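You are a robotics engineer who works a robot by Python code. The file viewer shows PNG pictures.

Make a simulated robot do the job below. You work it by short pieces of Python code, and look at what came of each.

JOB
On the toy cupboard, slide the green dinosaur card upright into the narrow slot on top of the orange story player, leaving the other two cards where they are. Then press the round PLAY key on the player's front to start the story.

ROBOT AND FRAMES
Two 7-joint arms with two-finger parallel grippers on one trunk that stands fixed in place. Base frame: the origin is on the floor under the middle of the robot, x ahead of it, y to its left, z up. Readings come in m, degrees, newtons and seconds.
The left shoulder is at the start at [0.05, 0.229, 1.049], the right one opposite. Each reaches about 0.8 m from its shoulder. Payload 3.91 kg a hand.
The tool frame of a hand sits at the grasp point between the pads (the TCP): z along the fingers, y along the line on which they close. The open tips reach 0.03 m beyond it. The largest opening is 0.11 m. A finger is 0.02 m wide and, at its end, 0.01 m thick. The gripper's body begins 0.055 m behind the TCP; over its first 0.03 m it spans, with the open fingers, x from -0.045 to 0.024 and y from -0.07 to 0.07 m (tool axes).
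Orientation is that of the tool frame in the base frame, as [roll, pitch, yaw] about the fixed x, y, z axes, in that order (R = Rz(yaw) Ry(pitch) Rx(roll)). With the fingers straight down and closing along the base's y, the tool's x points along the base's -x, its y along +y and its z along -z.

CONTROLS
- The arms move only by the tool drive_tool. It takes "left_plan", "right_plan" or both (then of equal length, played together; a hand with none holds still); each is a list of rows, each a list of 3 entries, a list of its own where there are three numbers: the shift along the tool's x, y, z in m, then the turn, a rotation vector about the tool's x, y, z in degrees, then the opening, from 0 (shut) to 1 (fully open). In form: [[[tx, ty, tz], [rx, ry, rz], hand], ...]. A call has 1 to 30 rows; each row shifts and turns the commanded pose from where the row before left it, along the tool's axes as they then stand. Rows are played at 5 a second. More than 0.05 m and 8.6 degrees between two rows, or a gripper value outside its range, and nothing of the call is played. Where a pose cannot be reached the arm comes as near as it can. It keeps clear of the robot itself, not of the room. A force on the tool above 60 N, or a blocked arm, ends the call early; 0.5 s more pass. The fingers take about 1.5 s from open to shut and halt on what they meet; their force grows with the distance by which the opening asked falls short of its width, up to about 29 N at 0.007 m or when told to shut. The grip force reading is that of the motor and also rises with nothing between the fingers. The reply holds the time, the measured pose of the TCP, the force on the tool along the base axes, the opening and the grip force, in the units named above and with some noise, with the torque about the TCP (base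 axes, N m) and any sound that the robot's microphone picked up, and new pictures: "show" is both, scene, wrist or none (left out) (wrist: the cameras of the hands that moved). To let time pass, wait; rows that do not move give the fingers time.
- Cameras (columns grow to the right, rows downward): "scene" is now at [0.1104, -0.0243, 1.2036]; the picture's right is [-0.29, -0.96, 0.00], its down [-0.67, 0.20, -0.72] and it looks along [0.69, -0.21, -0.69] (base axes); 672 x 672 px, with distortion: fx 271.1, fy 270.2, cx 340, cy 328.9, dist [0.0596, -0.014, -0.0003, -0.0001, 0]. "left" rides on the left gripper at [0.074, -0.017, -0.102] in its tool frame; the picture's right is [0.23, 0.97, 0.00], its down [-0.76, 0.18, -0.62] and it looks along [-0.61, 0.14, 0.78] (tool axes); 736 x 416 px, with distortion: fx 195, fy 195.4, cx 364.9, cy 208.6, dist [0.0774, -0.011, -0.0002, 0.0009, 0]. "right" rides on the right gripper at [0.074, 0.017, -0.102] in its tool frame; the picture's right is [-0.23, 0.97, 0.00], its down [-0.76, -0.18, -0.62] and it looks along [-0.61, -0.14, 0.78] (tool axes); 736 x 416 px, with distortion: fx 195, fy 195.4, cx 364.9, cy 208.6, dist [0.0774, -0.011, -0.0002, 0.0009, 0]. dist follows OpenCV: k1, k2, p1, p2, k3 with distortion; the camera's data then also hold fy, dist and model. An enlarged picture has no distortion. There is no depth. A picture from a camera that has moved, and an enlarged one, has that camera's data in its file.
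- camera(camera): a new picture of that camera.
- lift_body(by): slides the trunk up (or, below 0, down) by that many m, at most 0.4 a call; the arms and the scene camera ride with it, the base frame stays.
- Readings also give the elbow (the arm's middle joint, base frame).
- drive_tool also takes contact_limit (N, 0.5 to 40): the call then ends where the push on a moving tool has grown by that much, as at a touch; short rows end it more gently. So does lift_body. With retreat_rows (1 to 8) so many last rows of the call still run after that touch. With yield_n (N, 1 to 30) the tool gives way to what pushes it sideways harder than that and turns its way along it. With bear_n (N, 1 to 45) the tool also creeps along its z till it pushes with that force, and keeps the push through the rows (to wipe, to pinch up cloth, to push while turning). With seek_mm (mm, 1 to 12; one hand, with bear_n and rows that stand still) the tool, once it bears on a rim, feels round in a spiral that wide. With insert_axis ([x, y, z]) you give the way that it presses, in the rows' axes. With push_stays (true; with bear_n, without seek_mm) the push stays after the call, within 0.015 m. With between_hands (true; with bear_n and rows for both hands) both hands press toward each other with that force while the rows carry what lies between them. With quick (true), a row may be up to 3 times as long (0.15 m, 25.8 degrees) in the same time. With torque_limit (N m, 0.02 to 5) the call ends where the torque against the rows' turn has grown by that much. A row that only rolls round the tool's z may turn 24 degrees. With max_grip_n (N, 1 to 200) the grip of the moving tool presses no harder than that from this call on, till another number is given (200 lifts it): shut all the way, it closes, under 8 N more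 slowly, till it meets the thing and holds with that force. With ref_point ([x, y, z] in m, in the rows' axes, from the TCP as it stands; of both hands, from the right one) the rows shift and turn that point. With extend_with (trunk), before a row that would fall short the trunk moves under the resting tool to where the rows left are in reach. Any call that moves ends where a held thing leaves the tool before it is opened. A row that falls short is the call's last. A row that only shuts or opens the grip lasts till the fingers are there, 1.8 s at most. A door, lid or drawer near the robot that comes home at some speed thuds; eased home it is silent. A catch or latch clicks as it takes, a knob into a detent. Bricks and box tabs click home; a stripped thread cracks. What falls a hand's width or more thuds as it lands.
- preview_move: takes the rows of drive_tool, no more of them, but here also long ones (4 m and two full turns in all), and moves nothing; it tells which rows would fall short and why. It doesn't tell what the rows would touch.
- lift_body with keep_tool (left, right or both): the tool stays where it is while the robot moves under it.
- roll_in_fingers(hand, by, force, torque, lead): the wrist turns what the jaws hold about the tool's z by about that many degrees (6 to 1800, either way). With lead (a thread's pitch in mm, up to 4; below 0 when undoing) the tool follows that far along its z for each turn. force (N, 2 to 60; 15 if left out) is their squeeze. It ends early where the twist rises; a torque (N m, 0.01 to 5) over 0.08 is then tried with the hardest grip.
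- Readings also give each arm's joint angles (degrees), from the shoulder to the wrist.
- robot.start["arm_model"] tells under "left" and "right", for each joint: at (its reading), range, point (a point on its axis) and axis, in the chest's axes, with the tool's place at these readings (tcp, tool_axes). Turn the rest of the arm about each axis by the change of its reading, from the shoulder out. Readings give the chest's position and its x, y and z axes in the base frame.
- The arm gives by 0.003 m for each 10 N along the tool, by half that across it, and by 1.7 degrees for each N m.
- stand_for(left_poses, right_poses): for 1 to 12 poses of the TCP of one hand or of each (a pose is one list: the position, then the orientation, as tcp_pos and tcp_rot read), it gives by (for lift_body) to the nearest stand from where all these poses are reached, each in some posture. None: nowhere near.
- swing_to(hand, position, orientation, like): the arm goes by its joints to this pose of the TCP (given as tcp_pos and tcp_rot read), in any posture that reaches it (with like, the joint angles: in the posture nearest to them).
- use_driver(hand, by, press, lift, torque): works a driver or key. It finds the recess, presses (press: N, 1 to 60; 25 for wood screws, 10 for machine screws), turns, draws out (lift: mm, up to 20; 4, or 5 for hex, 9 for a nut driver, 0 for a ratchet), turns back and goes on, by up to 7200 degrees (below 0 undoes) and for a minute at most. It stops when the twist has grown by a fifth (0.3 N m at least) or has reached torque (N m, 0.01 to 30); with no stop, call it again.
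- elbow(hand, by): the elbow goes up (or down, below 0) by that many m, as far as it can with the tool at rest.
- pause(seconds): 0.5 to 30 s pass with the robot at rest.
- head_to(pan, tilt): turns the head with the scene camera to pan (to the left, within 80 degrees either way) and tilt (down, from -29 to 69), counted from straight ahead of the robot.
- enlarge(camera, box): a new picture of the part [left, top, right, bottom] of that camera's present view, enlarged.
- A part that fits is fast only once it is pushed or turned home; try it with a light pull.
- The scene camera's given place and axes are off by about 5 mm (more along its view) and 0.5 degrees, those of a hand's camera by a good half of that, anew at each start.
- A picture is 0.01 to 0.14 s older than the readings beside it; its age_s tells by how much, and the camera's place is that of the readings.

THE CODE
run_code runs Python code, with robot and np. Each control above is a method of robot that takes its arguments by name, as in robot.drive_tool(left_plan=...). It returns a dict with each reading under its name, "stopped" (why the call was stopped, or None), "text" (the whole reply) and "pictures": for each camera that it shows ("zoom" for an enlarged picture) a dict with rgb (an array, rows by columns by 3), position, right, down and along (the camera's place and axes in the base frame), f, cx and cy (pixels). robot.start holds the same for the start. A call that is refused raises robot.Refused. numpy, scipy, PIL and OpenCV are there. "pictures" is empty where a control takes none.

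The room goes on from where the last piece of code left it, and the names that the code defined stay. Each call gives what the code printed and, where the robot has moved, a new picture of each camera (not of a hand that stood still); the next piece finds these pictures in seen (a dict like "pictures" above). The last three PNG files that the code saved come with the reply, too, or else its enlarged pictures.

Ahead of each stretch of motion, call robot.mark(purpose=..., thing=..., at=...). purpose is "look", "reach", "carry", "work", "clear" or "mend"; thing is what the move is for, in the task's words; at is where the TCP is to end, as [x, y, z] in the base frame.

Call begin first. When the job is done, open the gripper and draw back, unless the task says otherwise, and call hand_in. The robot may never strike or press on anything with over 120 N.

Request:
begin()

```text
The code runs in /workdir/runs/start0.
time: 0.0
left_tcp_pos: [0.479, 0.0267, 1.1252]
left_tcp_rot: [180.0, -0.1, 179.9]
left_contact_force: [-0.3, 0.5, -0.7]
left_ft_torque: [-0.02, 0.01, 0.0]
left_width: 0.1102
left_grasp_force: 0.1
left_joint angles: [115.2, 7.8, -78.0, 61.7, -73.7, 114.6, -119.9]
left_elbow: [0.3256, 0.2543, 1.1876]
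right_tcp_pos: [0.3832, -0.2895, 1.1229]
right_tcp_rot: [179.9, 0.0, 179.8]
right_contact_force: [-1.3, 0.7, -0.1]
right_ft_torque: [0.0, 0.02, -0.03]
right_width: 0.11
right_grasp_force: 0.1
right_joint angles: [-13.2, 137.7, 34.2, 98.2, 137.7, -94.3, 30.6]
right_elbow: [0.1205, -0.4274, 1.2748]
trunk travel left (down, up): [-0.269, 0.234]
chest position: [0.0006, 0.0008, 1.0494]
chest axes: [[1.0, 0.0, 0.0], [0.0, 1.0, 0.0], [0.0, 0.0, 1.0]]
head pan, tilt: [-16.7, 44.0]
at 0 s; pictures: scene, right, left
```

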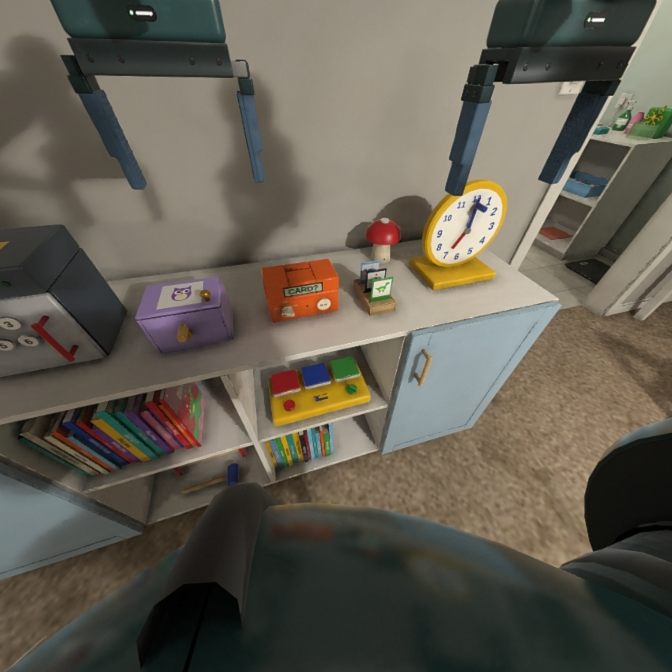

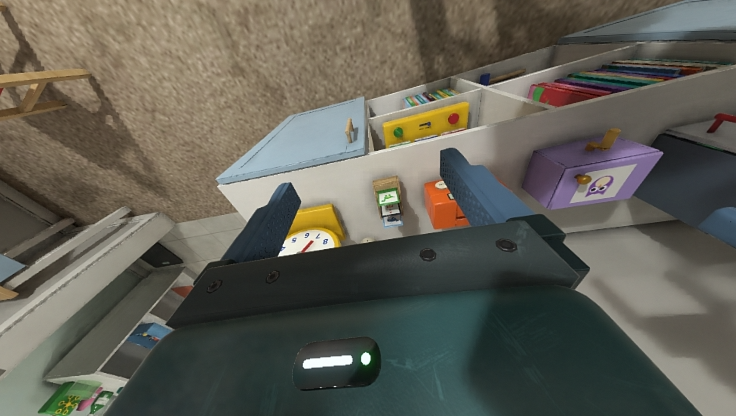

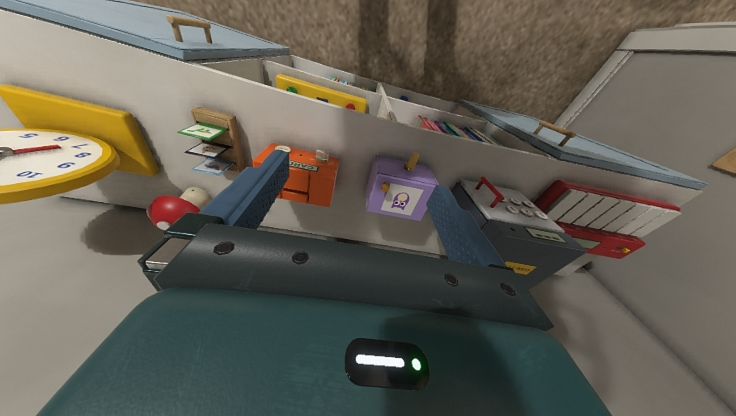

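```python
print(robot.start.keys())
for k,v in robot.start['pictures'].items():
    print(k, {a:b for a,b in v.items() if a!='rgb'})
print(robot.start['arm_model'])
from PIL import Image
r=robot.enlarge(camera='scene', box=[250,225,362,337])
z1=r['pictures']['zoom']
print(r['text'])
print({a:b for a,b in z1.items() if a!='rgb'}, z1['rgb'].shape)
r=robot.enlarge(camera='scene', box=[322,225,434,337])
z2=r['pictures']['zoom']
Image.fromarray(z1['rgb']).save('z1.png');Image.fromarray(z2['rgb']).save('z2.png')
```

```text
dict_keys(['stopped', 'text', 'time', 'left_tcp_pos', 'left_tcp_rot', 'left_contact_force', 'left_ft_torque', 'left_width', 'left_grasp_force', 'left_joint angles', 'left_elbow', 'right_tcp_pos', 'right_tcp_rot', 'right_contact_force', 'right_ft_torque', 'right_width', 'right_grasp_force', 'right_joint angles', 'right_elbow', 'trunk travel left (down, up)', 'chest position', 'chest axes', 'head pan, tilt', 'pictures', 'arm_model'])
scene {'position': array([ 0.1104, -0.0243,  1.2036]), 'right': array([-0.2871, -0.9579,  0.    ]), 'down': array([-0.6654,  0.1995, -0.7193]), 'along': array([ 0.689 , -0.2065, -0.6947]), 'f': 271.1, 'cx': 340.0, 'cy': 328.9, 'fy': 270.2, 'dist': array([ 0.0596, -0.014 , -0.0003, -0.0001,  0.    ]), 'model': 'radial', 'age_s': 0.026}
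right {'position': array([ 0.3108, -0.2718,  1.2257]), 'right': array([2.289e-01, 9.735e-01, 2.000e-04]), 'down': array([ 0.7609, -0.179 ,  0.6237]), 'along': array([ 0.6072, -0.1426, -0.7816]), 'f': 195.0, 'cx': 364.9, 'cy': 208.6, 'fy': 195.4, 'dist': array([ 0.0774, -0.011 , -0.0002,  0.0009,  0.    ]), 'model': 'radial', 'age_s': 0.015}
left {'position': array([0.4055, 0.0103, 1.2266]), 'right': array([-2.264e-01,  9.740e-01, -1.000e-04]), 'down': array([0.7623, 0.1772, 0.6225]), 'along': array([ 0.6064,  0.1408, -0.7826]), 'f': 195.0, 'cx': 364.9, 'cy': 208.6, 'fy': 195.4, 'dist': array([ 0.0774, -0.011 , -0.0002,  0.0009,  0.    ]), 'model': 'radial', 'age_s': 0.028}
{'left': {'at': [115.22, 7.82, -77.97, 61.67, -73.69, 114.61, -119.87], 'range': [[-66.0, 170.0], [-23.0, 147.0], [-147.0, 147.0], [2.0, 144.0], [-164.0, 164.0], [-115.0, 115.0], [-172.0, 172.0]], 'point': [[0.05, 0.1646, 0.0], [0.05, 0.229, 0.0], [0.1333, 0.2417, 0.0393], [0.3285, 0.2518, 0.1358], [0.3874, 0.1877, 0.1809], [0.4799, 0.0269, 0.2658], [0.4799, 0.0269, 0.2108]], 'axis': [[0.0, -1.0, 0.0], [-0.4262, 0.0, 0.9046], [-0.8962, -0.1361, -0.4222], [0.4425, -0.2066, -0.8727], [-0.4531, 0.7883, -0.4163], [0.867, 0.4982, -0.0001], [0.0001, 0.0, 1.0]], 'slides': [False, False, False, False, False, False, False], 'tcp': [0.4798, 0.0269, 0.0758], 'tool_axes': [[-1.0, -0.0002, 0.0001], [-0.0002, 1.0, 0.0], [-0.0001, 0.0, -1.0]]}, 'right': {'at': [-13.23, 137.67, 34.19, 98.19, 137.71, -94.28, 30.63], 'range': [[-66.0, 170.0], [-23.0, 147.0], [-147.0, 147.0], [2.0, 144.0], [-164.0, 164.0], [-115.0, 115.0], [-172.0, 172.0]], 'point': [[0.05, -0.1646, 0.0], [0.05, -0.229, 0.0], [0.0657, -0.2916, 0.0669], [0.1203, -0.4295, 0.2267], [0.2086, -0.3929, 0.2486], [0.3838, -0.2895, 0.2638], [0.3838, -0.2895, 0.2088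]], 'axis': [[0.0, -1.0, 0.0], [-0.9735, 0.0, 0.2289], [0.1692, -0.6734, 0.7196], [-0.4195, 0.6115, 0.6709], [0.8586, 0.5071, 0.0747], [0.5085, -0.861, 0.0001], [0.0, -0.0001, -1.0]], 'slides': [False, False, False, False, False, False, False], 'tcp': [0.3838, -0.2895, 0.0738], 'tool_axes': [[-1.0, 0.0012, 0.0], [0.0012, 1.0, -0.0001], [0.0, -0.0001, -1.0]]}}
6.03 times; it has an f, cx and cy of its own
{'position': array([ 0.1104, -0.0243,  1.2036]), 'right': array([-0.2871, -0.9579,  0.    ]), 'down': array([-0.6654,  0.1995, -0.7193]), 'along': array([ 0.689 , -0.2065, -0.6947]), 'f': 1634.6, 'cx': 539.3, 'cy': 622.9, 'age_s': 0.026} (672, 672, 3)
at 0 s; pictures: z1.png, z2.png
```

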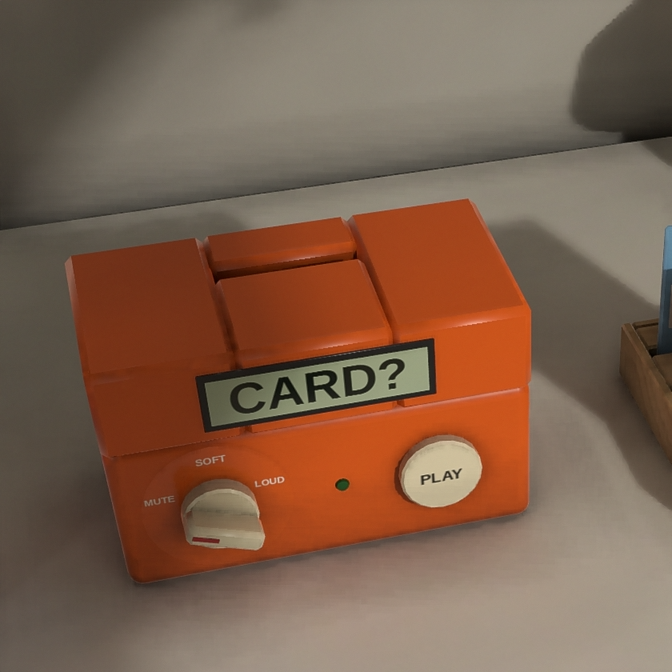

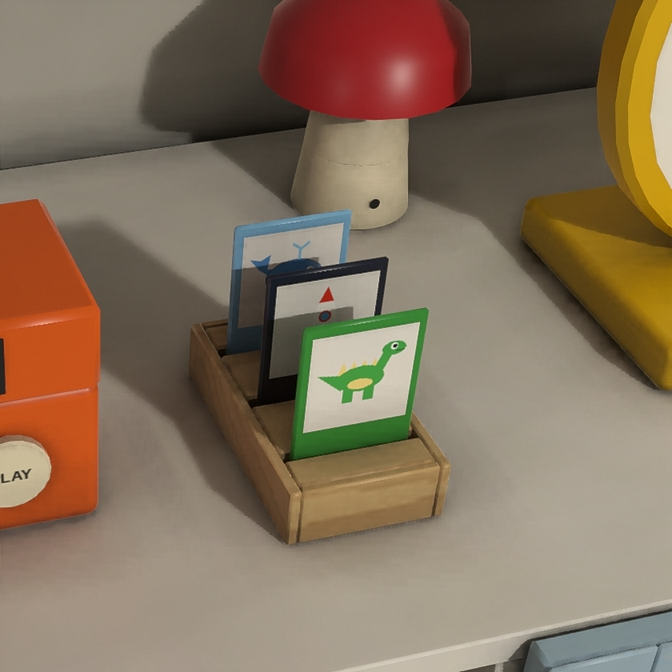

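```python
z3=robot.enlarge(camera='left', box=[170,95,260,185])['pictures']['zoom']
z4=robot.enlarge(camera='left', box=[250,125,345,220])['pictures']['zoom']
z5=robot.enlarge(camera='right', box=[360,150,470,260])['pictures']['zoom']
for n,z in (('z3',z3),('z4',z4),('z5',z5)):
    Image.fromarray(z['rgb']).save(n+'.png'); print({a:b for a,b in z.items() if a!='rgb'}, z['rgb'].shape)
print({a:b for a,b in z2.items() if a!='rgb'})
```

```text
{'position': array([0.4055, 0.0103, 1.2266]), 'right': array([-2.264e-01,  9.740e-01, -1.000e-04]), 'down': array([0.7623, 0.1772, 0.6225]), 'along': array([ 0.6064,  0.1408, -0.7826]), 'f': 934.8, 'cx': 1051.0, 'cy': 522.2, 'age_s': 0.028} (416, 736, 3)
{'position': array([0.4055, 0.0103, 1.2266]), 'right': array([-2.264e-01,  9.740e-01, -1.000e-04]), 'down': array([0.7623, 0.1772, 0.6225]), 'along': array([ 0.6064,  0.1408, -0.7826]), 'f': 866.2, 'cx': 660.9, 'cy': 365.3, 'age_s': 0.028} (416, 736, 3)
{'position': array([ 0.3108, -0.2718,  1.2257]), 'right': array([2.289e-01, 9.735e-01, 2.000e-04]), 'down': array([ 0.7609, -0.179 ,  0.6237]), 'along': array([ 0.6072, -0.1426, -0.7816]), 'f': 743.4, 'cx': 181.2, 'cy': 221.4, 'age_s': 0.015} (416, 736, 3)
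{'position': array([ 0.1104, -0.0243,  1.2036]), 'right': array([-0.2871, -0.9579,  0.    ]), 'down': array([-0.6654,  0.1995, -0.7193]), 'along': array([ 0.689 , -0.2065, -0.6947]), 'f': 1634.6, 'cx': 108.6, 'cy': 623.1, 'age_s': 0.026}
at 0 s; pictures: z3.png, z4.png, z5.png
```

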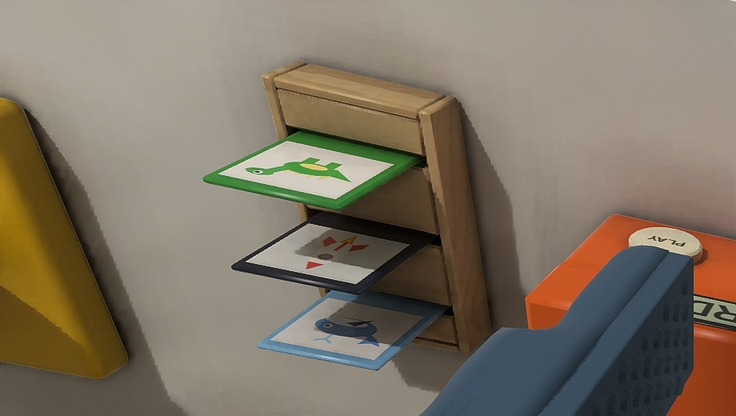

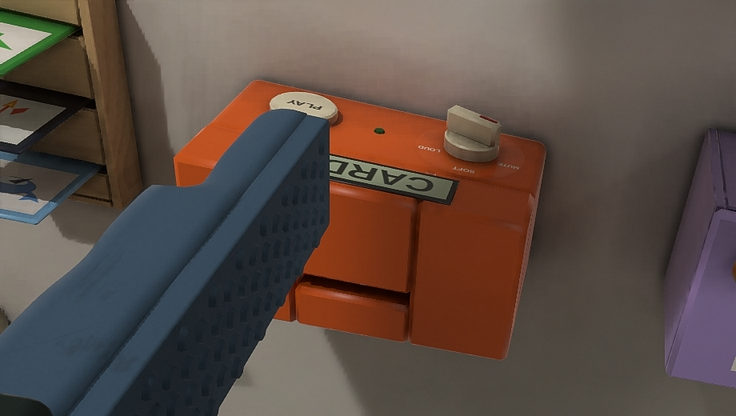

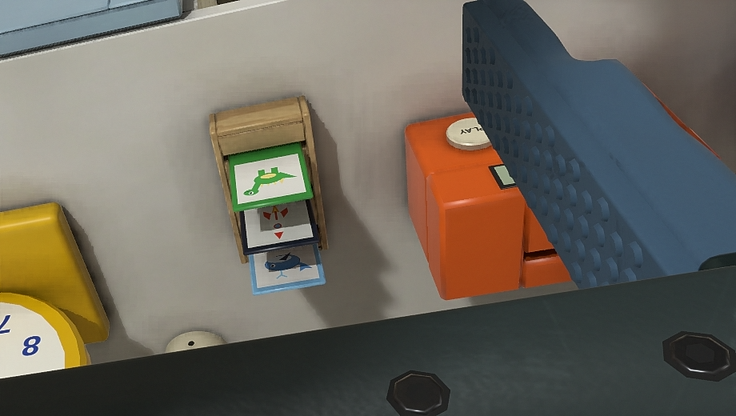

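```python
import cv2
from scipy.spatial.transform import Rotation as Rot
np.set_printoptions(precision=4, suppress=True)
def ray(c,u,v):
    if 'dist' in c:
        K=np.array([[c['f'],0,c['cx']],[0,c.get('fy',c['f']),c['cy']],[0,0,1]])
        x,y=cv2.undistortPoints(np.array([[[u,v]]],float),K,np.array(c['dist']))[0,0]
    else:
        x=(u-c['cx'])/c['f']; y=(v-c['cy'])/c['f']
    d=c['along']+x*c['right']+y*c['down']
    return np.array(c['position']), d/np.linalg.norm(d)
def tri(obs):
    A=np.zeros((3,3));b=np.zeros(3);rs=[]
    for c,u,v in obs:
        o,d=ray(c,u,v);M=np.eye(3)-np.outer(d,d);A+=M;b+=M@o;rs.append((o,M))
    p=np.linalg.solve(A,b)
    return p,np.array([np.linalg.norm(M@(p-o)) for o,M in rs])
def proj(c,p):
    d=np.array(p)-c['position']
    x,y,z=d@c['right'],d@c['down'],d@c['along']
    if 'dist' in c:
        K=np.array([[c['f'],0,c['cx']],[0,c.get('fy',c['f']),c['cy']],[0,0,1]])
        return cv2.projectPoints(np.array([[x,y,z]],float),np.zeros(3),np.zeros(3),K,np.array(c['dist']))[0][0,0]
    return np.array([c['cx']+c['f']*x/z,c['cy']+c['f']*y/z])
def onz(c,u,v,z):
    o,d=ray(c,u,v);return o+d*(z-o[2])/d[2]
P={
'green TL':[(z2,304,328),(z3,339,208),(z5,313,196)],
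'green TR':[(z2,429,309),(z3,203,180),(z5,234,210)],
'green BL':[(z2,292,460),(z3,421,157),(z5,301,143)],
'green BR':[(z2,410,439),(z3,299,131),(z5,229,156)],
'dark TL':[(z2,266,276),(z3,359,293),(z5,319,241)],
'dark TR':[(z2,388,258),(z3,232,267),(z5,244,254)],
'blue TL':[(z2,234,226),(z3,377,369),(z5,325,282)],
'blue TR':[(z2,352,210),(z3,257,345),(z5,253,294)],
'play':[(z1,441,476),(z4,303,105),(z5,472,131)],
'led':[(z1,342,485),(z4,379,131)],
'slot L':[(z1,215,278),(z4,410,298)],
'slot R':[(z1,356,256),(z5,524,256)],
'back L':[(z1,68,258),(z4,506,359)],
'back R':[(z1,473,199),(z5,443,299)],
'front top L':[(z1,84,377),(z4,532,224)],
'front top R':[(z1,530,307),(z5,438,202)],
'front bot L':[(z1,133,584),(z4,546,141)],
'front bot R':[(z1,528,514),(z4,253,80),(z5,406,124)],
}
W={}
for k,o in P.items():
    p,e=tri(o);W[k]=p;print(k,p,e)
    if len(o)==3: print('      hand cams only',*tri(o[1:]))
```

```text
green TL [ 0.6131 -0.254   0.8352] [0.0027 0.003  0.0003]
      hand cams only [ 0.615  -0.2538  0.8312] [0.0011 0.0011]
green TR [ 0.6132 -0.3072  0.8343] [0.0034 0.0031 0.0005]
      hand cams only [ 0.6152 -0.3068  0.8307] [0.0009 0.0009]
green BL [ 0.6127 -0.2538  0.7697] [0.0027 0.0033 0.0012]
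      hand cams only [ 0.6145 -0.2533  0.7661] [0.0019 0.0019]
green BR [ 0.6122 -0.3073  0.7698] [0.0032 0.003  0.0011]
      hand cams only [ 0.6139 -0.3067  0.7667] [0.0013 0.0013]
dark TL [ 0.6532 -0.2541  0.8348] [0.0023 0.0027 0.0008]
      hand cams only [ 0.6552 -0.2545  0.8307] [0.001 0.001]
dark TR [ 0.6527 -0.3072  0.8344] [0.0031 0.0032 0.0003]
      hand cams only [ 0.6551 -0.3072  0.8304] [0.0012 0.0012]
blue TL [ 0.6925 -0.2542  0.8355] [0.0027 0.0029 0.0011]
      hand cams only [ 0.6953 -0.2548  0.8306] [0.001 0.001]
blue TR [ 0.6921 -0.3074  0.8349] [0.0033 0.0035 0.0003]
      hand cams only [ 0.695  -0.3076  0.8303] [0.0014 0.0014]
play [ 0.6239 -0.136   0.7802] [0.0009 0.0018 0.0011]
      hand cams only [ 0.6247 -0.1359  0.7782] [0.0013 0.0013]
led [ 0.6263 -0.0948  0.7839] [0.0008 0.0008]
slot L [ 0.6807 -0.0607  0.8538] [0.0014 0.0014]
slot R [ 0.6887 -0.1208  0.8477] [0.0017 0.0017]
back L [ 0.7065 -0.007   0.8575] [0.001 0.001]
back R [ 0.7125 -0.1763  0.852 ] [0.0012 0.0012]
front top L [ 0.6199 -0.005   0.8595] [0.0016 0.0016]
front top R [ 0.6264 -0.177   0.8511] [0.0025 0.0025]
front bot L [ 0.6252 -0.0067  0.7542] [0.0002 0.0002]
front bot R [ 0.6313 -0.1743  0.7452] [0.001  0.0012 0.0005]
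      hand cams only [ 0.6319 -0.1739  0.7439] [0.0006 0.0006]
at 0 s; pictures: none, as the robot has not moved
```

```python
def R_of(rpy): return Rot.from_euler('xyz',rpy,degrees=True).as_matrix()
def rpy_of(R): return Rot.from_matrix(R).as_euler('xyz',degrees=True)
def Rtilt(a,yaw=0):
    a=np.radians(a); z=np.array([np.sin(a),0,-np.cos(a)]); y=np.array([0,1.,0]); x=np.cross(y,z)
    return Rot.from_euler('z',yaw,degrees=True).as_matrix()@np.c_[x,y,z]
def rows_from(poses,p0,R0):
    rows=[]
    for p,R,g in poses:
        rows.append([list(map(float,R0.T@(np.array(p)-p0))),list(map(float,Rot.from_matrix(R0.T@R).as_rotvec(degrees=True))),float(g)])
        p0=np.array(p);R0=R
    return rows
p0=np.array(robot.start['right_tcp_pos']);R0=R_of(robot.start['right_tcp_rot'])
for yaw in (90,-90):
    print('face',yaw,robot.stand_for(right_poses=[[0.614,-0.28,0.835,180,0,yaw],[0.686,-0.091,0.95,180,0,yaw],[0.686,-0.091,0.90,180,0,yaw]])['text'])
for a in (35,45,55):
    R=Rtilt(a); zt=R[:,2]
    G=np.array([0.615,-0.2805,0.817])-0.015*zt
    path=[(G-0.08*zt,R,.7),(G,R,.7),(G+[0,0,0.05],R,.45),(G+[0,0.03,0.125],R,.45),(G+[0.072,0.19,0.125],R,.45),(G+[0.072,0.19,0.06],R,.45),(G+[0.072,0.19,0.06]-0.05*zt,R,.7),([0.56,-0.136,0.87],R,0),([0.57,-0.136,0.795],R,0),([0.6,-0.136,0.795],R,0)]
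    print(a,robot.preview_move(right_plan=rows_from(path,p0,R0))['text'])
S=robot.start['pictures']
for n,(u,v) in {'front edge a':(250,367),'front edge b':(410,331),'right front corner':(558,299),'clock base FL':(432,290),'clock base BL':(411,266),'back edge':(340,251)}.items():
    print(n,onz(S['scene'],u,v,0.745))
print('clock centre',tri([(S['scene'],468,227),(S['left'],5,152)]))
print('mushroom',tri([(S['scene'],383,230),(S['left'],170,212)]))
```

```text
face 90 by: None
face -90 by: None
35 right hand would fall short: row 5, 6, 7, 8, 9, 10 (row 5: joint 1, 2 at its end (1 is at the shoulder); short by 0.107 m and 0.0 degrees; another posture of the arm reaches the last pose; with extend_with the robot looks for a place from which the rows are in reach)
45 right hand would fall short: row 5, 6, 7, 8, 9, 10 (row 5: joint 1, 2 at its end (1 is at the shoulder); short by 0.089 m and 0.0 degrees; another posture of the arm reaches the last pose; with extend_with the robot looks for a place from which the rows are in reach)
55 right hand would fall short: row 5, 6, 7, 8, 9, 10 (row 5: joint 1, 2 at its end (1 is at the shoulder); short by 0.081 m and 0.0 degrees; another posture of the arm reaches the last pose; with extend_with the robot looks for a place from which the rows are in reach)
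front edge a [0.5085 0.0547 0.745 ]
front edge b [ 0.5099 -0.3199  0.745 ]
right front corner [ 0.5087 -0.748   0.745 ]
clock base FL [ 0.6429 -0.4563  0.745 ]
clock base BL [ 0.777  -0.4597  0.745 ]
back edge [ 0.9366 -0.272   0.745 ]
clock centre (array([ 0.6923, -0.5452,  0.8867]), array([0.0073, 0.0073]))
mushroom (array([ 0.7964, -0.3556,  0.8658]), array([0.0022, 0.0022]))
at 0 s; pictures: scene
```

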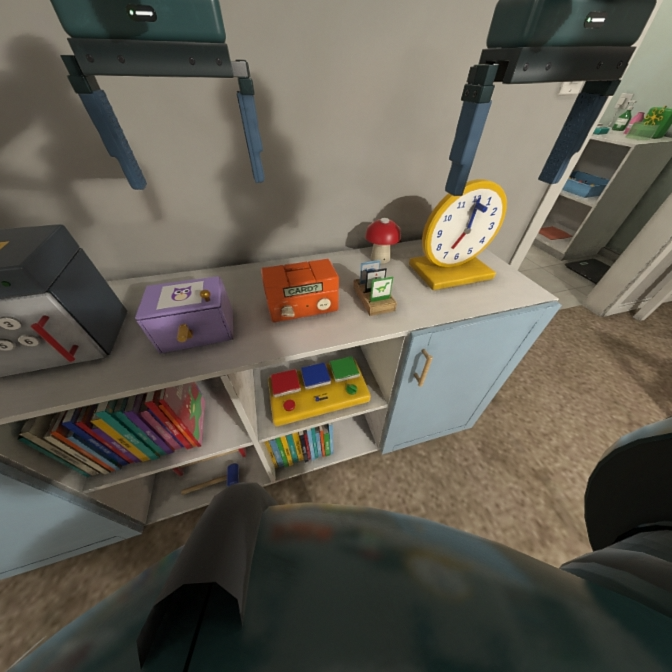

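```python
from scipy.optimize import least_squares
AM=robot.start['arm_model']; chest=np.array(robot.start['chest position'])
def fk(q,hand='right',ch=None):
    m=AM[hand]; ch=chest if ch is None else ch
    R=np.eye(3);t=np.zeros(3);pts=[]
    for i in range(7):
        ax=np.array(m['axis'][i]);ax=ax/np.linalg.norm(ax);pt=np.array(m['point'][i])
        pts.append(R@pt+t+ch)
        Ri=Rot.from_rotvec(ax*np.radians(q[i]-m['at'][i])).as_matrix()
        t=R@(pt-Ri@pt)+t;R=R@Ri
    return R@np.array(m['tcp'])+t+ch, R@np.array(m['tool_axes']).T, np.array(pts)
def ik(p,R,q0,hand='right',w=1e-5,ch=None):
    rg=np.array(AM[hand]['range'])
    def f(q):
        pp,RR,_=fk(q,hand,ch)
        return np.r_[pp-p,0.3*Rot.from_matrix(R.T@RR).as_rotvec(),w*(q-q0)]
    s=least_squares(f,np.clip(q0,rg[:,0]+.1,rg[:,1]-.1),bounds=(rg[:,0],rg[:,1]),x_scale=50)
    return s.x,np.linalg.norm(s.fun[:6])
R=Rtilt(45);zt=R[:,2]
G=np.array([0.615,-0.2805,0.817])-0.015*zt
rng=np.random.default_rng(0);rg=np.array(AM['right']['range'])
qs=np.array(robot.start['right_joint angles'])
sols=[]
for i in range(60):
    q,e=ik(G-0.08*zt,R,rng.uniform(rg[:,0],rg[:,1]),w=1e-6)
    if e<1e-3: sols.append(q)
sols.sort(key=lambda q:np.abs(q-qs).sum())
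for q in sols: print(np.round(q),fk(q)[2][3],round(np.abs(q-qs).sum()))
```

```text
[-52. 129.  35. 114.  50. -40.  84.] [ 0.2217 -0.4612  1.1633] 259
[-48. 133.  28. 114.  49. -36.  90.] [ 0.2255 -0.4468  1.1841] 266
[-66. 121.  54. 114.  50. -49.  74.] [ 0.2136 -0.4857  1.1101] 280
[-41. 146.  15. 114.  41. -26. 109.] [ 0.2368 -0.3969  1.2322] 314
[-41. 147.  14. 114.  40. -26. 111.] [ 0.2375 -0.3934  1.2347] 319
[-41. 147.  14. 114.  40. -26. 111.] [ 0.2376 -0.3931  1.2348] 319
[ 32.  35. -16. 114.  29. -89.  26.] [ 0.2027 -0.4031  0.8425] 332
[ 35.  43. -23. 114.  33. -85.  33.] [ 0.2009 -0.4318  0.8691] 333
[ 29.  22.  -5. 114.  20. -94.  13.] [ 0.2085 -0.3425  0.8075] 349
[ 29.  20.  -4. 114.  18. -95.  11.] [ 0.2097 -0.3321  0.8035] 353
[ 43.  52. -37. 114.  39. -78.  42.] [ 0.2    -0.4648  0.9143] 355
[ 30.   1.   9. 114.   3. -99.  -8.] [ 0.2224 -0.2363  0.7906] 398
[ 60.  60. -59. 114.  44. -70.  52.] [ 0.2015 -0.4889  0.9733] 398
[ 31.  -4.  13. 114.  -1. -99. -14.] [ 0.2264 -0.2102  0.7939] 410
[ 65.  62. -65. 114.  45. -68.  54.] [ 0.2022 -0.4923  0.9876] 412
[ 71.  63. -73. 114.  46. -65.  56.] [ 0.2031 -0.4948  1.0026] 428
[ 35. -16.  22. 114. -10. -98. -26.] [ 0.2363 -0.1524  0.8121] 437
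[ 79.  63. -83. 114.  47. -62.  59.] [ 0.2046 -0.4967  1.0226] 450
[ 88.  64. -93. 114.  48. -60.  62.] [ 0.2062 -0.497   1.0422] 474
[ 105.   62. -114.  114.   50.  -53.   69.] [ 0.2104 -0.4924  1.0837] 525
[ 107.   61. -117.  114.   50.  -52.   70.] [ 0.2111 -0.4911  1.0901] 533
[ 38. -23.  29. 114. 163.  96. 146.] [ 0.2434 -0.1159  0.8332] 564
[ 38. -22.  28. 114. 164.  96. 146.] [ 0.2427 -0.1191  0.8309] 565
[ 119.   57. -133.  114.   50.  -46.   77.] [ 0.2159 -0.4796  1.1269] 577
[ 129.   50. -147.  114.   50.  -39.   86.] [ 0.2227 -0.4576  1.169 ] 626
[ 129.   50. -147.  114.   50.  -39.   86.] [ 0.2227 -0.4576  1.169 ] 626
[ -62.  123.   49.  114. -130.   47. -104.] [ 0.2155 -0.4808  1.1238] 636
[  57.   60.  -56.  114. -137.   71. -129.] [ 0.2012 -0.487   0.9664] 853
[  33.   38.  -19.  114. -150.   87. -152.] [ 0.202  -0.4139  0.8516] 865
[  82.   64.  -86.  114. -133.   62. -120.] [ 0.2051 -0.497   1.029 ] 881
[ 105.   62. -114.  114. -130.   53. -111.] [ 0.2105 -0.4923  1.0843] 915
[ 105.   62. -115.  114. -130.   53. -111.] [ 0.2105 -0.4922  1.0847] 916
[ 121.   56. -135.  114. -130.   45. -102.] [ 0.217  -0.4764  1.1345] 941
[ 129.   50. -147.  114. -130.   39.  -94.] [ 0.2227 -0.4576  1.169 ] 953
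at 0 s; pictures: none, as the robot has not moved
```

```python
for q1 in ([43,52,-37,114,39,-78,42],[35,43,-23,114,33,-85,33],[60,60,-59,114,44,-70,52]):
    q1,_=ik(G-0.08*zt,R,np.array(q1,float))
    print(np.round(q1))
    for s in np.linspace(0,1,9):
        p,RR,pts=fk(qs+(q1-qs)*s); print('  ',round(s,2),p,RR[:,2],'elbow',pts[3],'wrist',pts[5])
q,_=ik(G-0.08*zt,R,np.array([43,52,-37,114,39,-78,42.]))
for p in [G,G+[0,0,0.05],G+[0,0.03,0.125],G+[0.072,0.19,0.125],G+[0.072,0.19,0.06],G+[0.072,0.19,0.06]-0.05*zt,[0.56,-0.136,0.87],[0.57,-0.136,0.795],[0.6,-0.136,0.795]]:
    q,e=ik(np.array(p),R,q);pts=fk(q)[2];print(np.array(p),np.round(q),round(e,4),pts[3],pts[5])
print(robot.stand_for(right_poses=[list(p)+list(rpy_of(R)) for p in [G-0.08*zt,G,G+[0.072,0.19,0.125],G+[0.072,0.19,0.06],np.array([0.6,-0.136,0.795])]])['text'])
```

```text
[ 43.  52. -37. 114.  39. -78.  42.]
   0.0 [ 0.3843 -0.2886  1.1234] [ 0.0003 -0.001  -1.    ] elbow [ 0.1208 -0.4286  1.2762] wrist [ 0.3842 -0.2885  1.3134]
   0.12 [ 0.3887 -0.3732  1.1039] [ 0.1162 -0.0303 -0.9928] elbow [ 0.0892 -0.4708  1.2397] wrist [ 0.3666 -0.3675  1.2926]
   0.25 [ 0.3889 -0.4393  1.0671] [ 0.1948 -0.0597 -0.979 ] elbow [ 0.0675 -0.5038  1.1919] wrist [ 0.3519 -0.4279  1.2531]
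   0.38 [ 0.3936 -0.4803  1.0177] [ 0.2524 -0.0819 -0.9642] elbow [ 0.0583 -0.5262  1.1369] wrist [ 0.3456 -0.4648  1.2009]
   0.5 [ 0.4085 -0.4932  0.9643] [ 0.3068 -0.0949 -0.947 ] elbow [ 0.0633 -0.5372  1.0793] wrist [ 0.3502 -0.4752  1.1442]
   0.62 [ 0.4357 -0.4773  0.9164] [ 0.3735 -0.0979 -0.9225] elbow [ 0.0822 -0.5362  1.024 ] wrist [ 0.3647 -0.4588  1.0917]
   0.75 [ 0.4727 -0.4343  0.8832] [ 0.4629 -0.0883 -0.882 ] elbow [ 0.1135 -0.5234  0.9757] wrist [ 0.3847 -0.4176  1.0507]
   0.88 [ 0.5131 -0.3673  0.8713] [ 0.5773 -0.0589 -0.8144] elbow [ 0.1541 -0.4993  0.9383] wrist [ 0.4035 -0.3561  1.0261]
   1.0 [ 0.5478 -0.2805  0.8842] [ 0.7071 -0.     -0.7071] elbow [ 0.2    -0.4649  0.9145] wrist [ 0.4135 -0.2805  1.0185]
[ 35.  42. -23. 114.  33. -85.  33.]
   0.0 [ 0.3843 -0.2886  1.1234] [ 0.0003 -0.001  -1.    ] elbow [ 0.1208 -0.4286  1.2762] wrist [ 0.3842 -0.2885  1.3134]
   0.12 [ 0.3889 -0.3726  1.1027] [ 0.1143 -0.0233 -0.9932] elbow [ 0.0917 -0.4744  1.2344] wrist [ 0.3672 -0.3682  1.2914]
   0.25 [ 0.3901 -0.4377  1.0641] [ 0.1943 -0.0469 -0.9798] elbow [ 0.0719 -0.509   1.1808] wrist [ 0.3532 -0.4288  1.2503]
   0.38 [ 0.3957 -0.4778  1.0134] [ 0.2549 -0.0651 -0.9648] elbow [ 0.0641 -0.5306  1.1195] wrist [ 0.3473 -0.4654  1.1967]
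   0.5 [ 0.411  -0.4898  0.9589] [ 0.3121 -0.0756 -0.947 ] elbow [ 0.0697 -0.5383  1.0555] wrist [ 0.3517 -0.4754  1.1388]
   0.62 [ 0.4377 -0.4734  0.9105] [ 0.38   -0.0776 -0.9217] elbow [ 0.0886 -0.5315  0.994 ] wrist [ 0.3655 -0.4587  1.0857]
   0.75 [ 0.4738 -0.4304  0.8775] [ 0.4683 -0.0688 -0.8809] elbow [ 0.119  -0.5108  0.9398] wrist [ 0.3848 -0.4174  1.0449]
   0.88 [ 0.5134 -0.3644  0.8673] [ 0.5798 -0.0449 -0.8136] elbow [ 0.1578 -0.4769  0.8972] wrist [ 0.4032 -0.3559  1.0219]
   1.0 [ 0.5478 -0.2805  0.8842] [ 0.7071 -0.     -0.7071] elbow [ 0.2009 -0.4317  0.869 ] wrist [ 0.4135 -0.2805  1.0185]
[ 60.  60. -59. 114.  44. -70.  52.]
   0.0 [ 0.3843 -0.2886  1.1234] [ 0.0003 -0.001  -1.    ] elbow [ 0.1208 -0.4286  1.2762] wrist [ 0.3842 -0.2885  1.3134]
   0.12 [ 0.3871 -0.3781  1.1063] [ 0.1253 -0.0368 -0.9914] elbow [ 0.083  -0.4677  1.2446] wrist [ 0.3633 -0.3712  1.2947]
   0.25 [ 0.3846 -0.4481  1.0702] [ 0.206  -0.0699 -0.9761] elbow [ 0.0569 -0.4993  1.201 ] wrist [ 0.3455 -0.4348  1.2557]
   0.38 [ 0.3875 -0.4907  1.0201] [ 0.2617 -0.0925 -0.9607] elbow [ 0.0458 -0.522   1.1502] wrist [ 0.3378 -0.4732  1.2026]
   0.5 [ 0.403  -0.5027  0.9655] [ 0.3134 -0.1039 -0.9439] elbow [ 0.0511 -0.5351  1.0977] wrist [ 0.3434 -0.483   1.1448]
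   0.62 [ 0.4325 -0.4842  0.9175] [ 0.3783 -0.1056 -0.9196] elbow [ 0.0724 -0.5381  1.0491] wrist [ 0.3606 -0.4641  1.0922]
   0.75 [ 0.4722 -0.4378  0.8852] [ 0.4673 -0.0952 -0.8789] elbow [ 0.1074 -0.5311  1.0098] wrist [ 0.3834 -0.4198  1.0522]
   0.88 [ 0.5141 -0.3681  0.8741] [ 0.5813 -0.0643 -0.8112] elbow [ 0.1521 -0.5144  0.9837] wrist [ 0.4037 -0.3559  1.0282]
   1.0 [ 0.5478 -0.2805  0.8842] [ 0.7071 -0.     -0.7071] elbow [ 0.2015 -0.4889  0.9734] wrist [ 0.4135 -0.2805  1.0185]
[ 0.6044 -0.2805  0.8276] [ 44.  44. -41.  98.  34. -68.  37.] 0.0 [ 0.2217 -0.4356  0.8936] [ 0.47   -0.2805  0.962 ]
[ 0.6044 -0.2805  0.8776] [ 49.  45. -40. 100.  38. -74.  36.] 0.0 [ 0.2341 -0.4373  0.9111] [ 0.47   -0.2805  1.012 ]
[ 0.6044 -0.2505  0.9526] [ 59.  40. -40. 100.  40. -86.  37.] 0.0 [ 0.2698 -0.4181  0.9379] [ 0.47   -0.2505  1.087 ]
[ 0.6764 -0.0905  0.9526] [ 71.  13. -50.  74.  28. -83.  42.] 0.0 [ 0.3446 -0.2808  0.9637] [ 0.542  -0.0905  1.087 ]
[ 0.6764 -0.0905  0.8876] [ 65.  14. -53.  74.  25. -77.  44.] 0.0 [ 0.3321 -0.2857  0.9311] [ 0.542  -0.0905  1.022 ]
[ 0.641  -0.0905  0.923 ] [ 65.  16. -52.  85.  26. -86.  47.] 0.0 [ 0.3301 -0.3009  0.9349] [ 0.5067 -0.0905  1.0573]
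[ 0.56  -0.136  0.87 ] [ 52.  30. -51. 109.  24. -89.  53.] 0.0 [ 0.2761 -0.3704  0.8899] [ 0.4257 -0.136   1.0044]
[ 0.57  -0.136  0.795] [ 46.  30. -55. 102.  18. -78.  55.] 0.0 [ 0.2569 -0.369   0.8646] [ 0.4357 -0.136   0.9294]
[ 0.6   -0.136  0.795] [ 48.  27. -55.  95.  19. -75.  52.] 0.0 [ 0.2699 -0.3565  0.8706] [ 0.4657 -0.136   0.9294]
by: 0.0
at 0 s; pictures: scene
```

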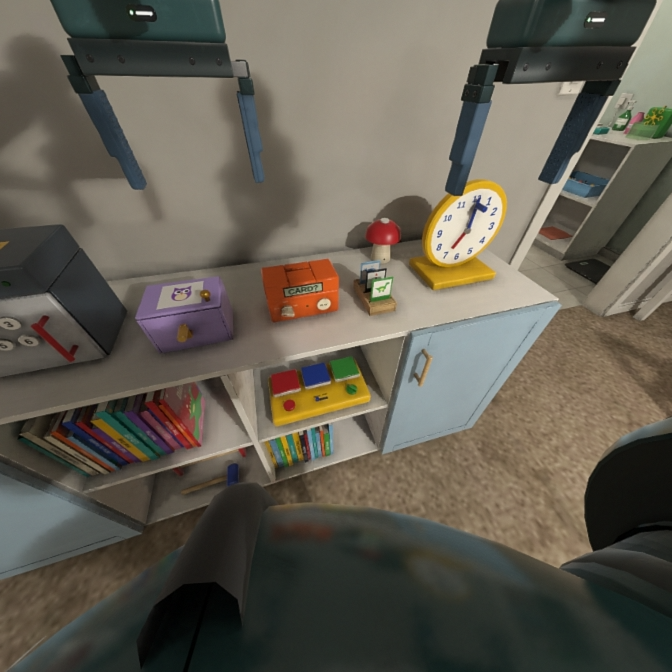

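```python
pre=G-0.08*zt
robot.mark(purpose='reach',thing='green dinosaur card',at=[float(v) for v in G])
try:
    r=robot.swing_to(hand='right',position=[float(v) for v in pre],orientation=[float(v) for v in rpy_of(R)],like=[38,47,-29,114,36,-82,37])
    print(r['text'])
except robot.Refused as e:
    print('refused',e)
```

```text
time: 3.4
left_tcp_pos: [0.479, 0.0267, 1.1252]
left_tcp_rot: [180.0, -0.1, 179.9]
left_contact_force: [-0.2, 0.6, -0.4]
left_ft_torque: [0.01, 0.02, 0.0]
left_width: 0.1102
left_grasp_force: 0.0
left_joint angles: [115.2, 7.8, -78.0, 61.7, -73.7, 114.6, -119.9]
left_elbow: [0.3256, 0.2543, 1.1876]
right_tcp_pos: [0.5472, -0.2821, 0.8849]
right_tcp_rot: [180.0, 45.1, -180.0]
right_contact_force: [0.4, 0.2, -0.1]
right_ft_torque: [-0.02, 0.0, 0.01]
right_width: 0.11
right_grasp_force: 0.1
right_joint angles: [41.8, 50.3, -34.4, 113.4, 37.7, -79.0, 40.5]
right_elbow: [0.2005, -0.4581, 0.907]
trunk travel left (down, up): [-0.269, 0.234]
chest position: [0.0006, 0.0008, 1.0495]
chest axes: [[1.0, 0.0, 0.0], [0.0, 1.0, 0.0], [0.0, 0.0, 1.0]]
head pan, tilt: [-16.7, 44.0]
at 3 s; pictures: scene, right
```

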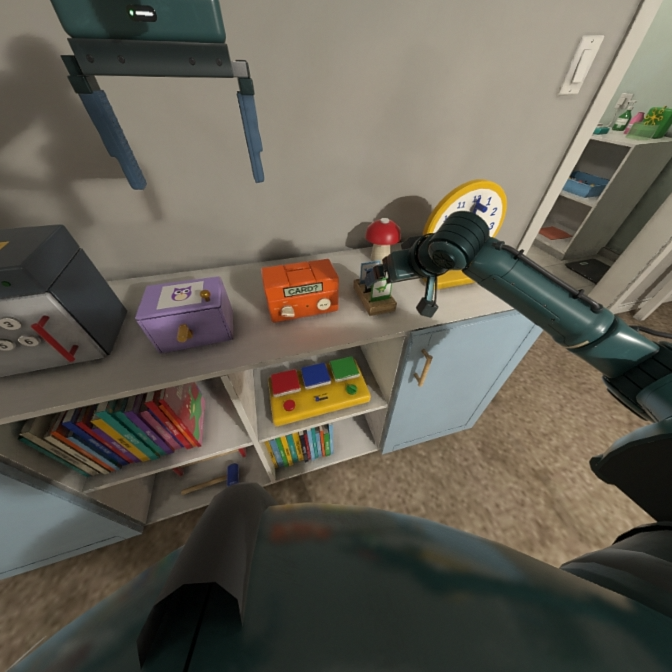

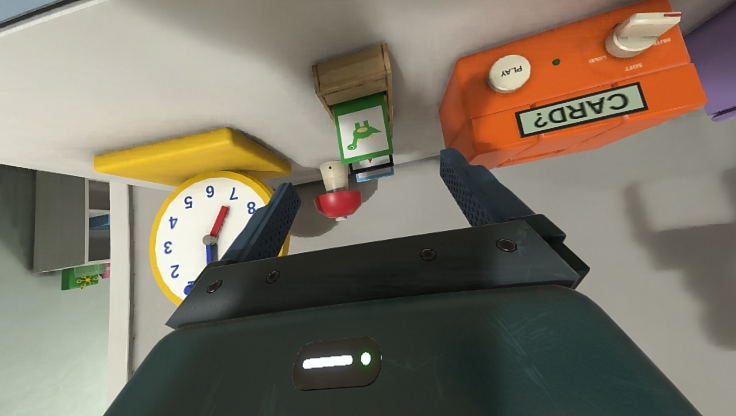

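```python
last=r
V1=seen['right']
def zoom(cam,box,name):
    z=robot.enlarge(camera=cam,box=box)['pictures']['zoom'];Image.fromarray(z['rgb']).save(name+'.png')
    print(name,{a:b for a,b in z.items() if a!='rgb'});return z
z6=zoom('right',[275,85,452,185],'z6')
z7=zoom('right',[455,40,720,189],'z7')
z8=zoom('right',[500,105,630,178],'z8')
```

```text
z6 {'position': array([ 0.4241, -0.2641,  0.9056]), 'right': array([0.1595, 0.9738, 0.1621]), 'down': array([ 0.0946, -0.1784,  0.9794]), 'along': array([ 0.9827, -0.141 , -0.1205]), 'f': 824.1, 'cx': 374.0, 'cy': 510.4, 'age_s': 0.02}
z7 {'position': array([ 0.4241, -0.2641,  0.9056]), 'right': array([0.1595, 0.9738, 0.1621]), 'down': array([ 0.0946, -0.1784,  0.9794]), 'along': array([ 0.9827, -0.141 , -0.1205]), 'f': 572.7, 'cx': -217.8, 'cy': 466.5, 'age_s': 0.02}
z8 {'position': array([ 0.4241, -0.2641,  0.9056]), 'right': array([0.1595, 0.9738, 0.1621]), 'down': array([ 0.0946, -0.1784,  0.9794]), 'along': array([ 0.9827, -0.141 , -0.1205]), 'f': 1147.3, 'cx': -721.1, 'cy': 579.3, 'age_s': 0.02}
at 3 s; pictures: z6.png, z7.png, z8.png
```

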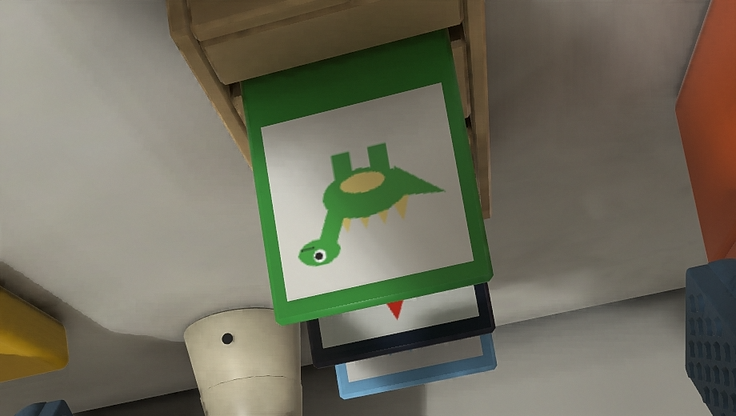

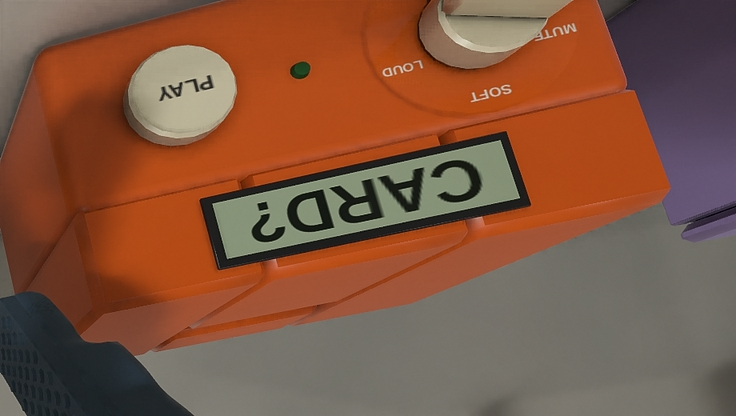

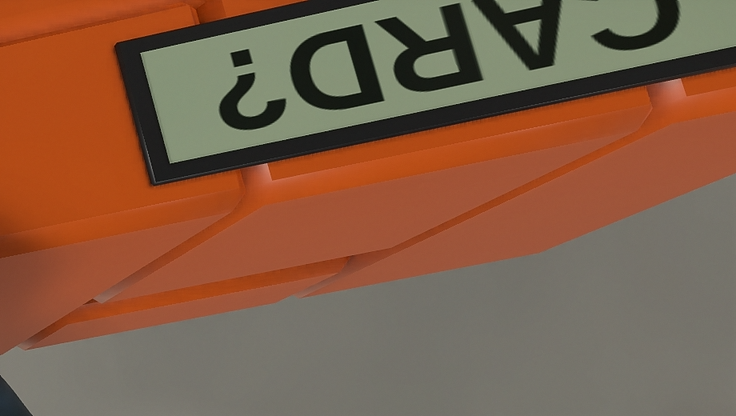

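```python
for z,n in ((z1,'scene'),(z2,'scene'),(z3,'left'),(z4,'left'),(z5,'right'),(z6,'right'),(z7,'right'),(z8,'right')): z['cam']=n
def sub(c,u,v,w=4):
    g=cv2.cvtColor(c['rgb'],cv2.COLOR_RGB2GRAY)
    p=cv2.cornerSubPix(g,np.array([[[u,v]]],np.float32),(w,w),(-1,-1),(3,50,0.01))[0,0]
    if np.hypot(p[0]-u,p[1]-v)>3: return (c,u,v)
    return (c,float(p[0]),float(p[1]))
F={
'lTL':[sub(z2,313,339),sub(z3,335,198),sub(z5,306,191,3),sub(z6,474,260)],
'lTR':[sub(z2,420,322),sub(z3,218,174),sub(z5,238,204,3),sub(z6,287,300)],
'lBL':[sub(z2,302,433),sub(z3,393,164),sub(z5,297,154,3),sub(z6,441,83)],
'lBR':[sub(z2,404,414),sub(z3,287,141),sub(z5,234,166,3),sub(z6,261,128)],
'eye':[(z2,395,346),(z3,256,171),(z5,249,192),(z6,319,256)],
'dTL':[sub(z1,204,383),sub(z7,520,198),sub(z4,446,199,3)],
'dTR':[sub(z1,428,346),sub(z7,227,259),sub(z5,503,185,3)],
'dBL':[sub(z1,211,427),sub(z7,501,140),sub(z4,453,182,3)],
'dBR':[sub(z1,430,389),sub(z7,213,204),sub(z5,494,168,3)],
'led':[(z1,342,485),(z4,379,131),(z7,300,70)],
'dot':[(z2,374,204),(z5,191,343),(z6,227,338)],
}
CAL={n:np.zeros(6) for n in ('scene','left','right')}
def cor(c,cal=None):
    k=(cal or CAL)[c['cam']]
    M=np.c_[c['right'],c['down'],c['along']];U,_,Vt=np.linalg.svd(M);M=U@Vt
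    M2=M@Rot.from_rotvec(k[3:]).as_matrix()
    d=dict(c);d.update(position=c['position']+M@k[:3],right=M2[:,0],down=M2[:,1],along=M2[:,2]);return d
def BA(F):
    names=list(F);cams=['scene','left','right']
    sig={'scene':np.r_[.004,.004,.007,[np.radians(.4)]*3],'left':np.r_[.0025,.0025,.004,[np.radians(.25)]*3],'right':np.r_[.0025,.0025,.004,[np.radians(.25)]*3]}
    x0=np.r_[np.zeros(18),np.concatenate([tri(F[n])[0] for n in names])]
    def f(x):
        cal={c:x[6*i:6*i+6] for i,c in enumerate(cams)};res=[cal[c]/sig[c] for c in cams];cache={}
        for j,n in enumerate(names):
            for c,u,v in F[n]:
                if id(c) not in cache: cache[id(c)]=cor(c,cal)
                res.append((proj(cache[id(c)],x[18+3*j:21+3*j])-[u,v])/0.8)
        return np.concatenate(res)
    s=least_squares(f,x0,x_scale=1e-3)
    for i,c in enumerate(cams): CAL[c]=s.x[6*i:6*i+6];print(c,CAL[c][:3],np.degrees(CAL[c][3:]))
    print('rms px',0.8*np.sqrt(np.mean(s.fun[18:]**2)),'max',0.8*np.abs(s.fun[18:]).max())
    return {n:s.x[18+3*j:21+3*j] for j,n in enumerate(names)}
X=BA(F)
for n in X: print(n,X[n])
def tric(o): return tri([(cor(c),u,v) for c,u,v in o])
for k,o in P.items(): print(k,*tric(o))
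```

```text
scene [-0.0006  0.0011  0.0082] [-0.0828 -0.0416 -0.1358]
left [ 0.      0.0008 -0.0025] [-0.0453  0.0625 -0.0536]
right [-0.0003 -0.0005 -0.0009] [ 0.0472  0.0499 -0.0439]
rms px 0.25478223536707534 max 0.9812545165963513
lTL [ 0.6132 -0.2579  0.8272]
lTR [ 0.6128 -0.3039  0.8273]
lBL [ 0.613  -0.2579  0.7813]
lBR [ 0.6126 -0.3038  0.7814]
eye [ 0.6125 -0.2944  0.8179]
dTL [ 0.629  -0.0482  0.838 ]
dTR [ 0.629  -0.1334  0.8377]
dBL [ 0.6288 -0.0484  0.8178]
dBR [ 0.6289 -0.1333  0.8174]
led [ 0.6299 -0.0956  0.7777]
dot [ 0.8182 -0.3811  0.7552]
green TL [ 0.614  -0.2538  0.8328] [0.0004 0.0003 0.0001]
green TR [ 0.6143 -0.3071  0.8319] [0.0009 0.0005 0.0005]
green BL [ 0.6135 -0.2536  0.7675] [0.0009 0.0009 0.0008]
green BR [ 0.613  -0.3071  0.7675] [0.0011 0.0004 0.0007]
dark TL [ 0.6546 -0.254   0.832 ] [0.0005 0.0002 0.0004]
dark TR [ 0.6543 -0.3072  0.8317] [0.0005 0.0003 0.0003]
blue TL [ 0.6944 -0.2542  0.8324] [0.0006 0.     0.0006]
blue TR [ 0.694  -0.3075  0.8319] [0.0006 0.0004 0.0002]
play [ 0.6245 -0.1356  0.7778] [0.0005 0.0004 0.0005]
led [ 0.6302 -0.0957  0.7775] [0.0001 0.0001]
slot L [ 0.6888 -0.0616  0.8446] [0.0005 0.0005]
slot R [ 0.69   -0.1195  0.8436] [0.0005 0.0005]
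back L [ 0.7169 -0.0069  0.8466] [0.0008 0.0008]
back R [ 0.7155 -0.1751  0.8467] [0.0001 0.0001]
front top L [ 0.6255 -0.005   0.8514] [0.0015 0.0015]
front top R [ 0.6283 -0.1757  0.8465] [0.0018 0.0018]
front bot L [ 0.6292 -0.0067  0.7471] [0.0001 0.0001]
front bot R [ 0.6319 -0.1739  0.7428] [0.0008 0.0009 0.0007]
at 3 s; pictures: none, as the robot has not moved
```

```python
def ortho(c,z,xr=(0.62,0.73),yr=(-0.14,-0.04),res=0.0002):
    c=cor(c);xs=np.arange(xr[1],xr[0],-res);ys=np.arange(yr[1],yr[0],-res)
    Y,Xx=np.meshgrid(ys,xs);d=np.stack([Xx,Y,np.full_like(Y,z)],-1)-c['position']
    u=c['cx']+c['f']*(d@c['right'])/(d@c['along']);v=c['cy']+c['f']*(d@c['down'])/(d@c['along'])
    im=cv2.remap(c['rgb'],u.astype('f4'),v.astype('f4'),cv2.INTER_CUBIC)
    for x in np.arange(np.ceil(xr[0]*100)/100,xr[1],0.01):
        j=int(round((xr[1]-x)/res));cv2.line(im,(0,j),(25,j),(0,255,255),1);cv2.line(im,(im.shape[1]//2-6,j),(im.shape[1]//2+6,j),(0,255,255),1);cv2.putText(im,'%.2f'%x,(27,j+4),0,0.4,(0,255,255),1)
    for y in np.arange(np.ceil(yr[0]*100)/100,yr[1],0.01):
        i=int(round((yr[1]-y)/res));cv2.line(im,(i,0),(i,15),(0,255,255),1);cv2.putText(im,'%.2f'%y,(i-18,28),0,0.35,(0,255,255),1)
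    return im
Image.fromarray(np.vstack([np.hstack([ortho(z1,0.847),ortho(z4,0.847)]),np.hstack([ortho(z5,0.847),ortho(z8,0.847)])])).save('o.png')
def cur(r=None):
    r=r or last; return np.array(r['right_tcp_pos']),R_of(r['right_tcp_rot'])
G=np.array([0.6145,-0.2809,0.817])-0.015*zt
path=[(G,R,.7),(G+[0,0,0.05],R,.45),(G+[0,0.03,0.12],R,.45),(G+[0.075,0.19,0.12],R,.45),(G+[0.075,0.19,0.06],R,.45),(G+[0.075,0.19,0.06]-0.05*zt,R,.7),([0.56,-0.136,0.87],R,0),([0.57,-0.136,0.795],R,0),([0.6,-0.136,0.795],R,0)]
print(robot.preview_move(right_plan=rows_from(path,*cur()))['text'])
```

```text
every row is in reach
at 3 s; pictures: scene, o.png
```

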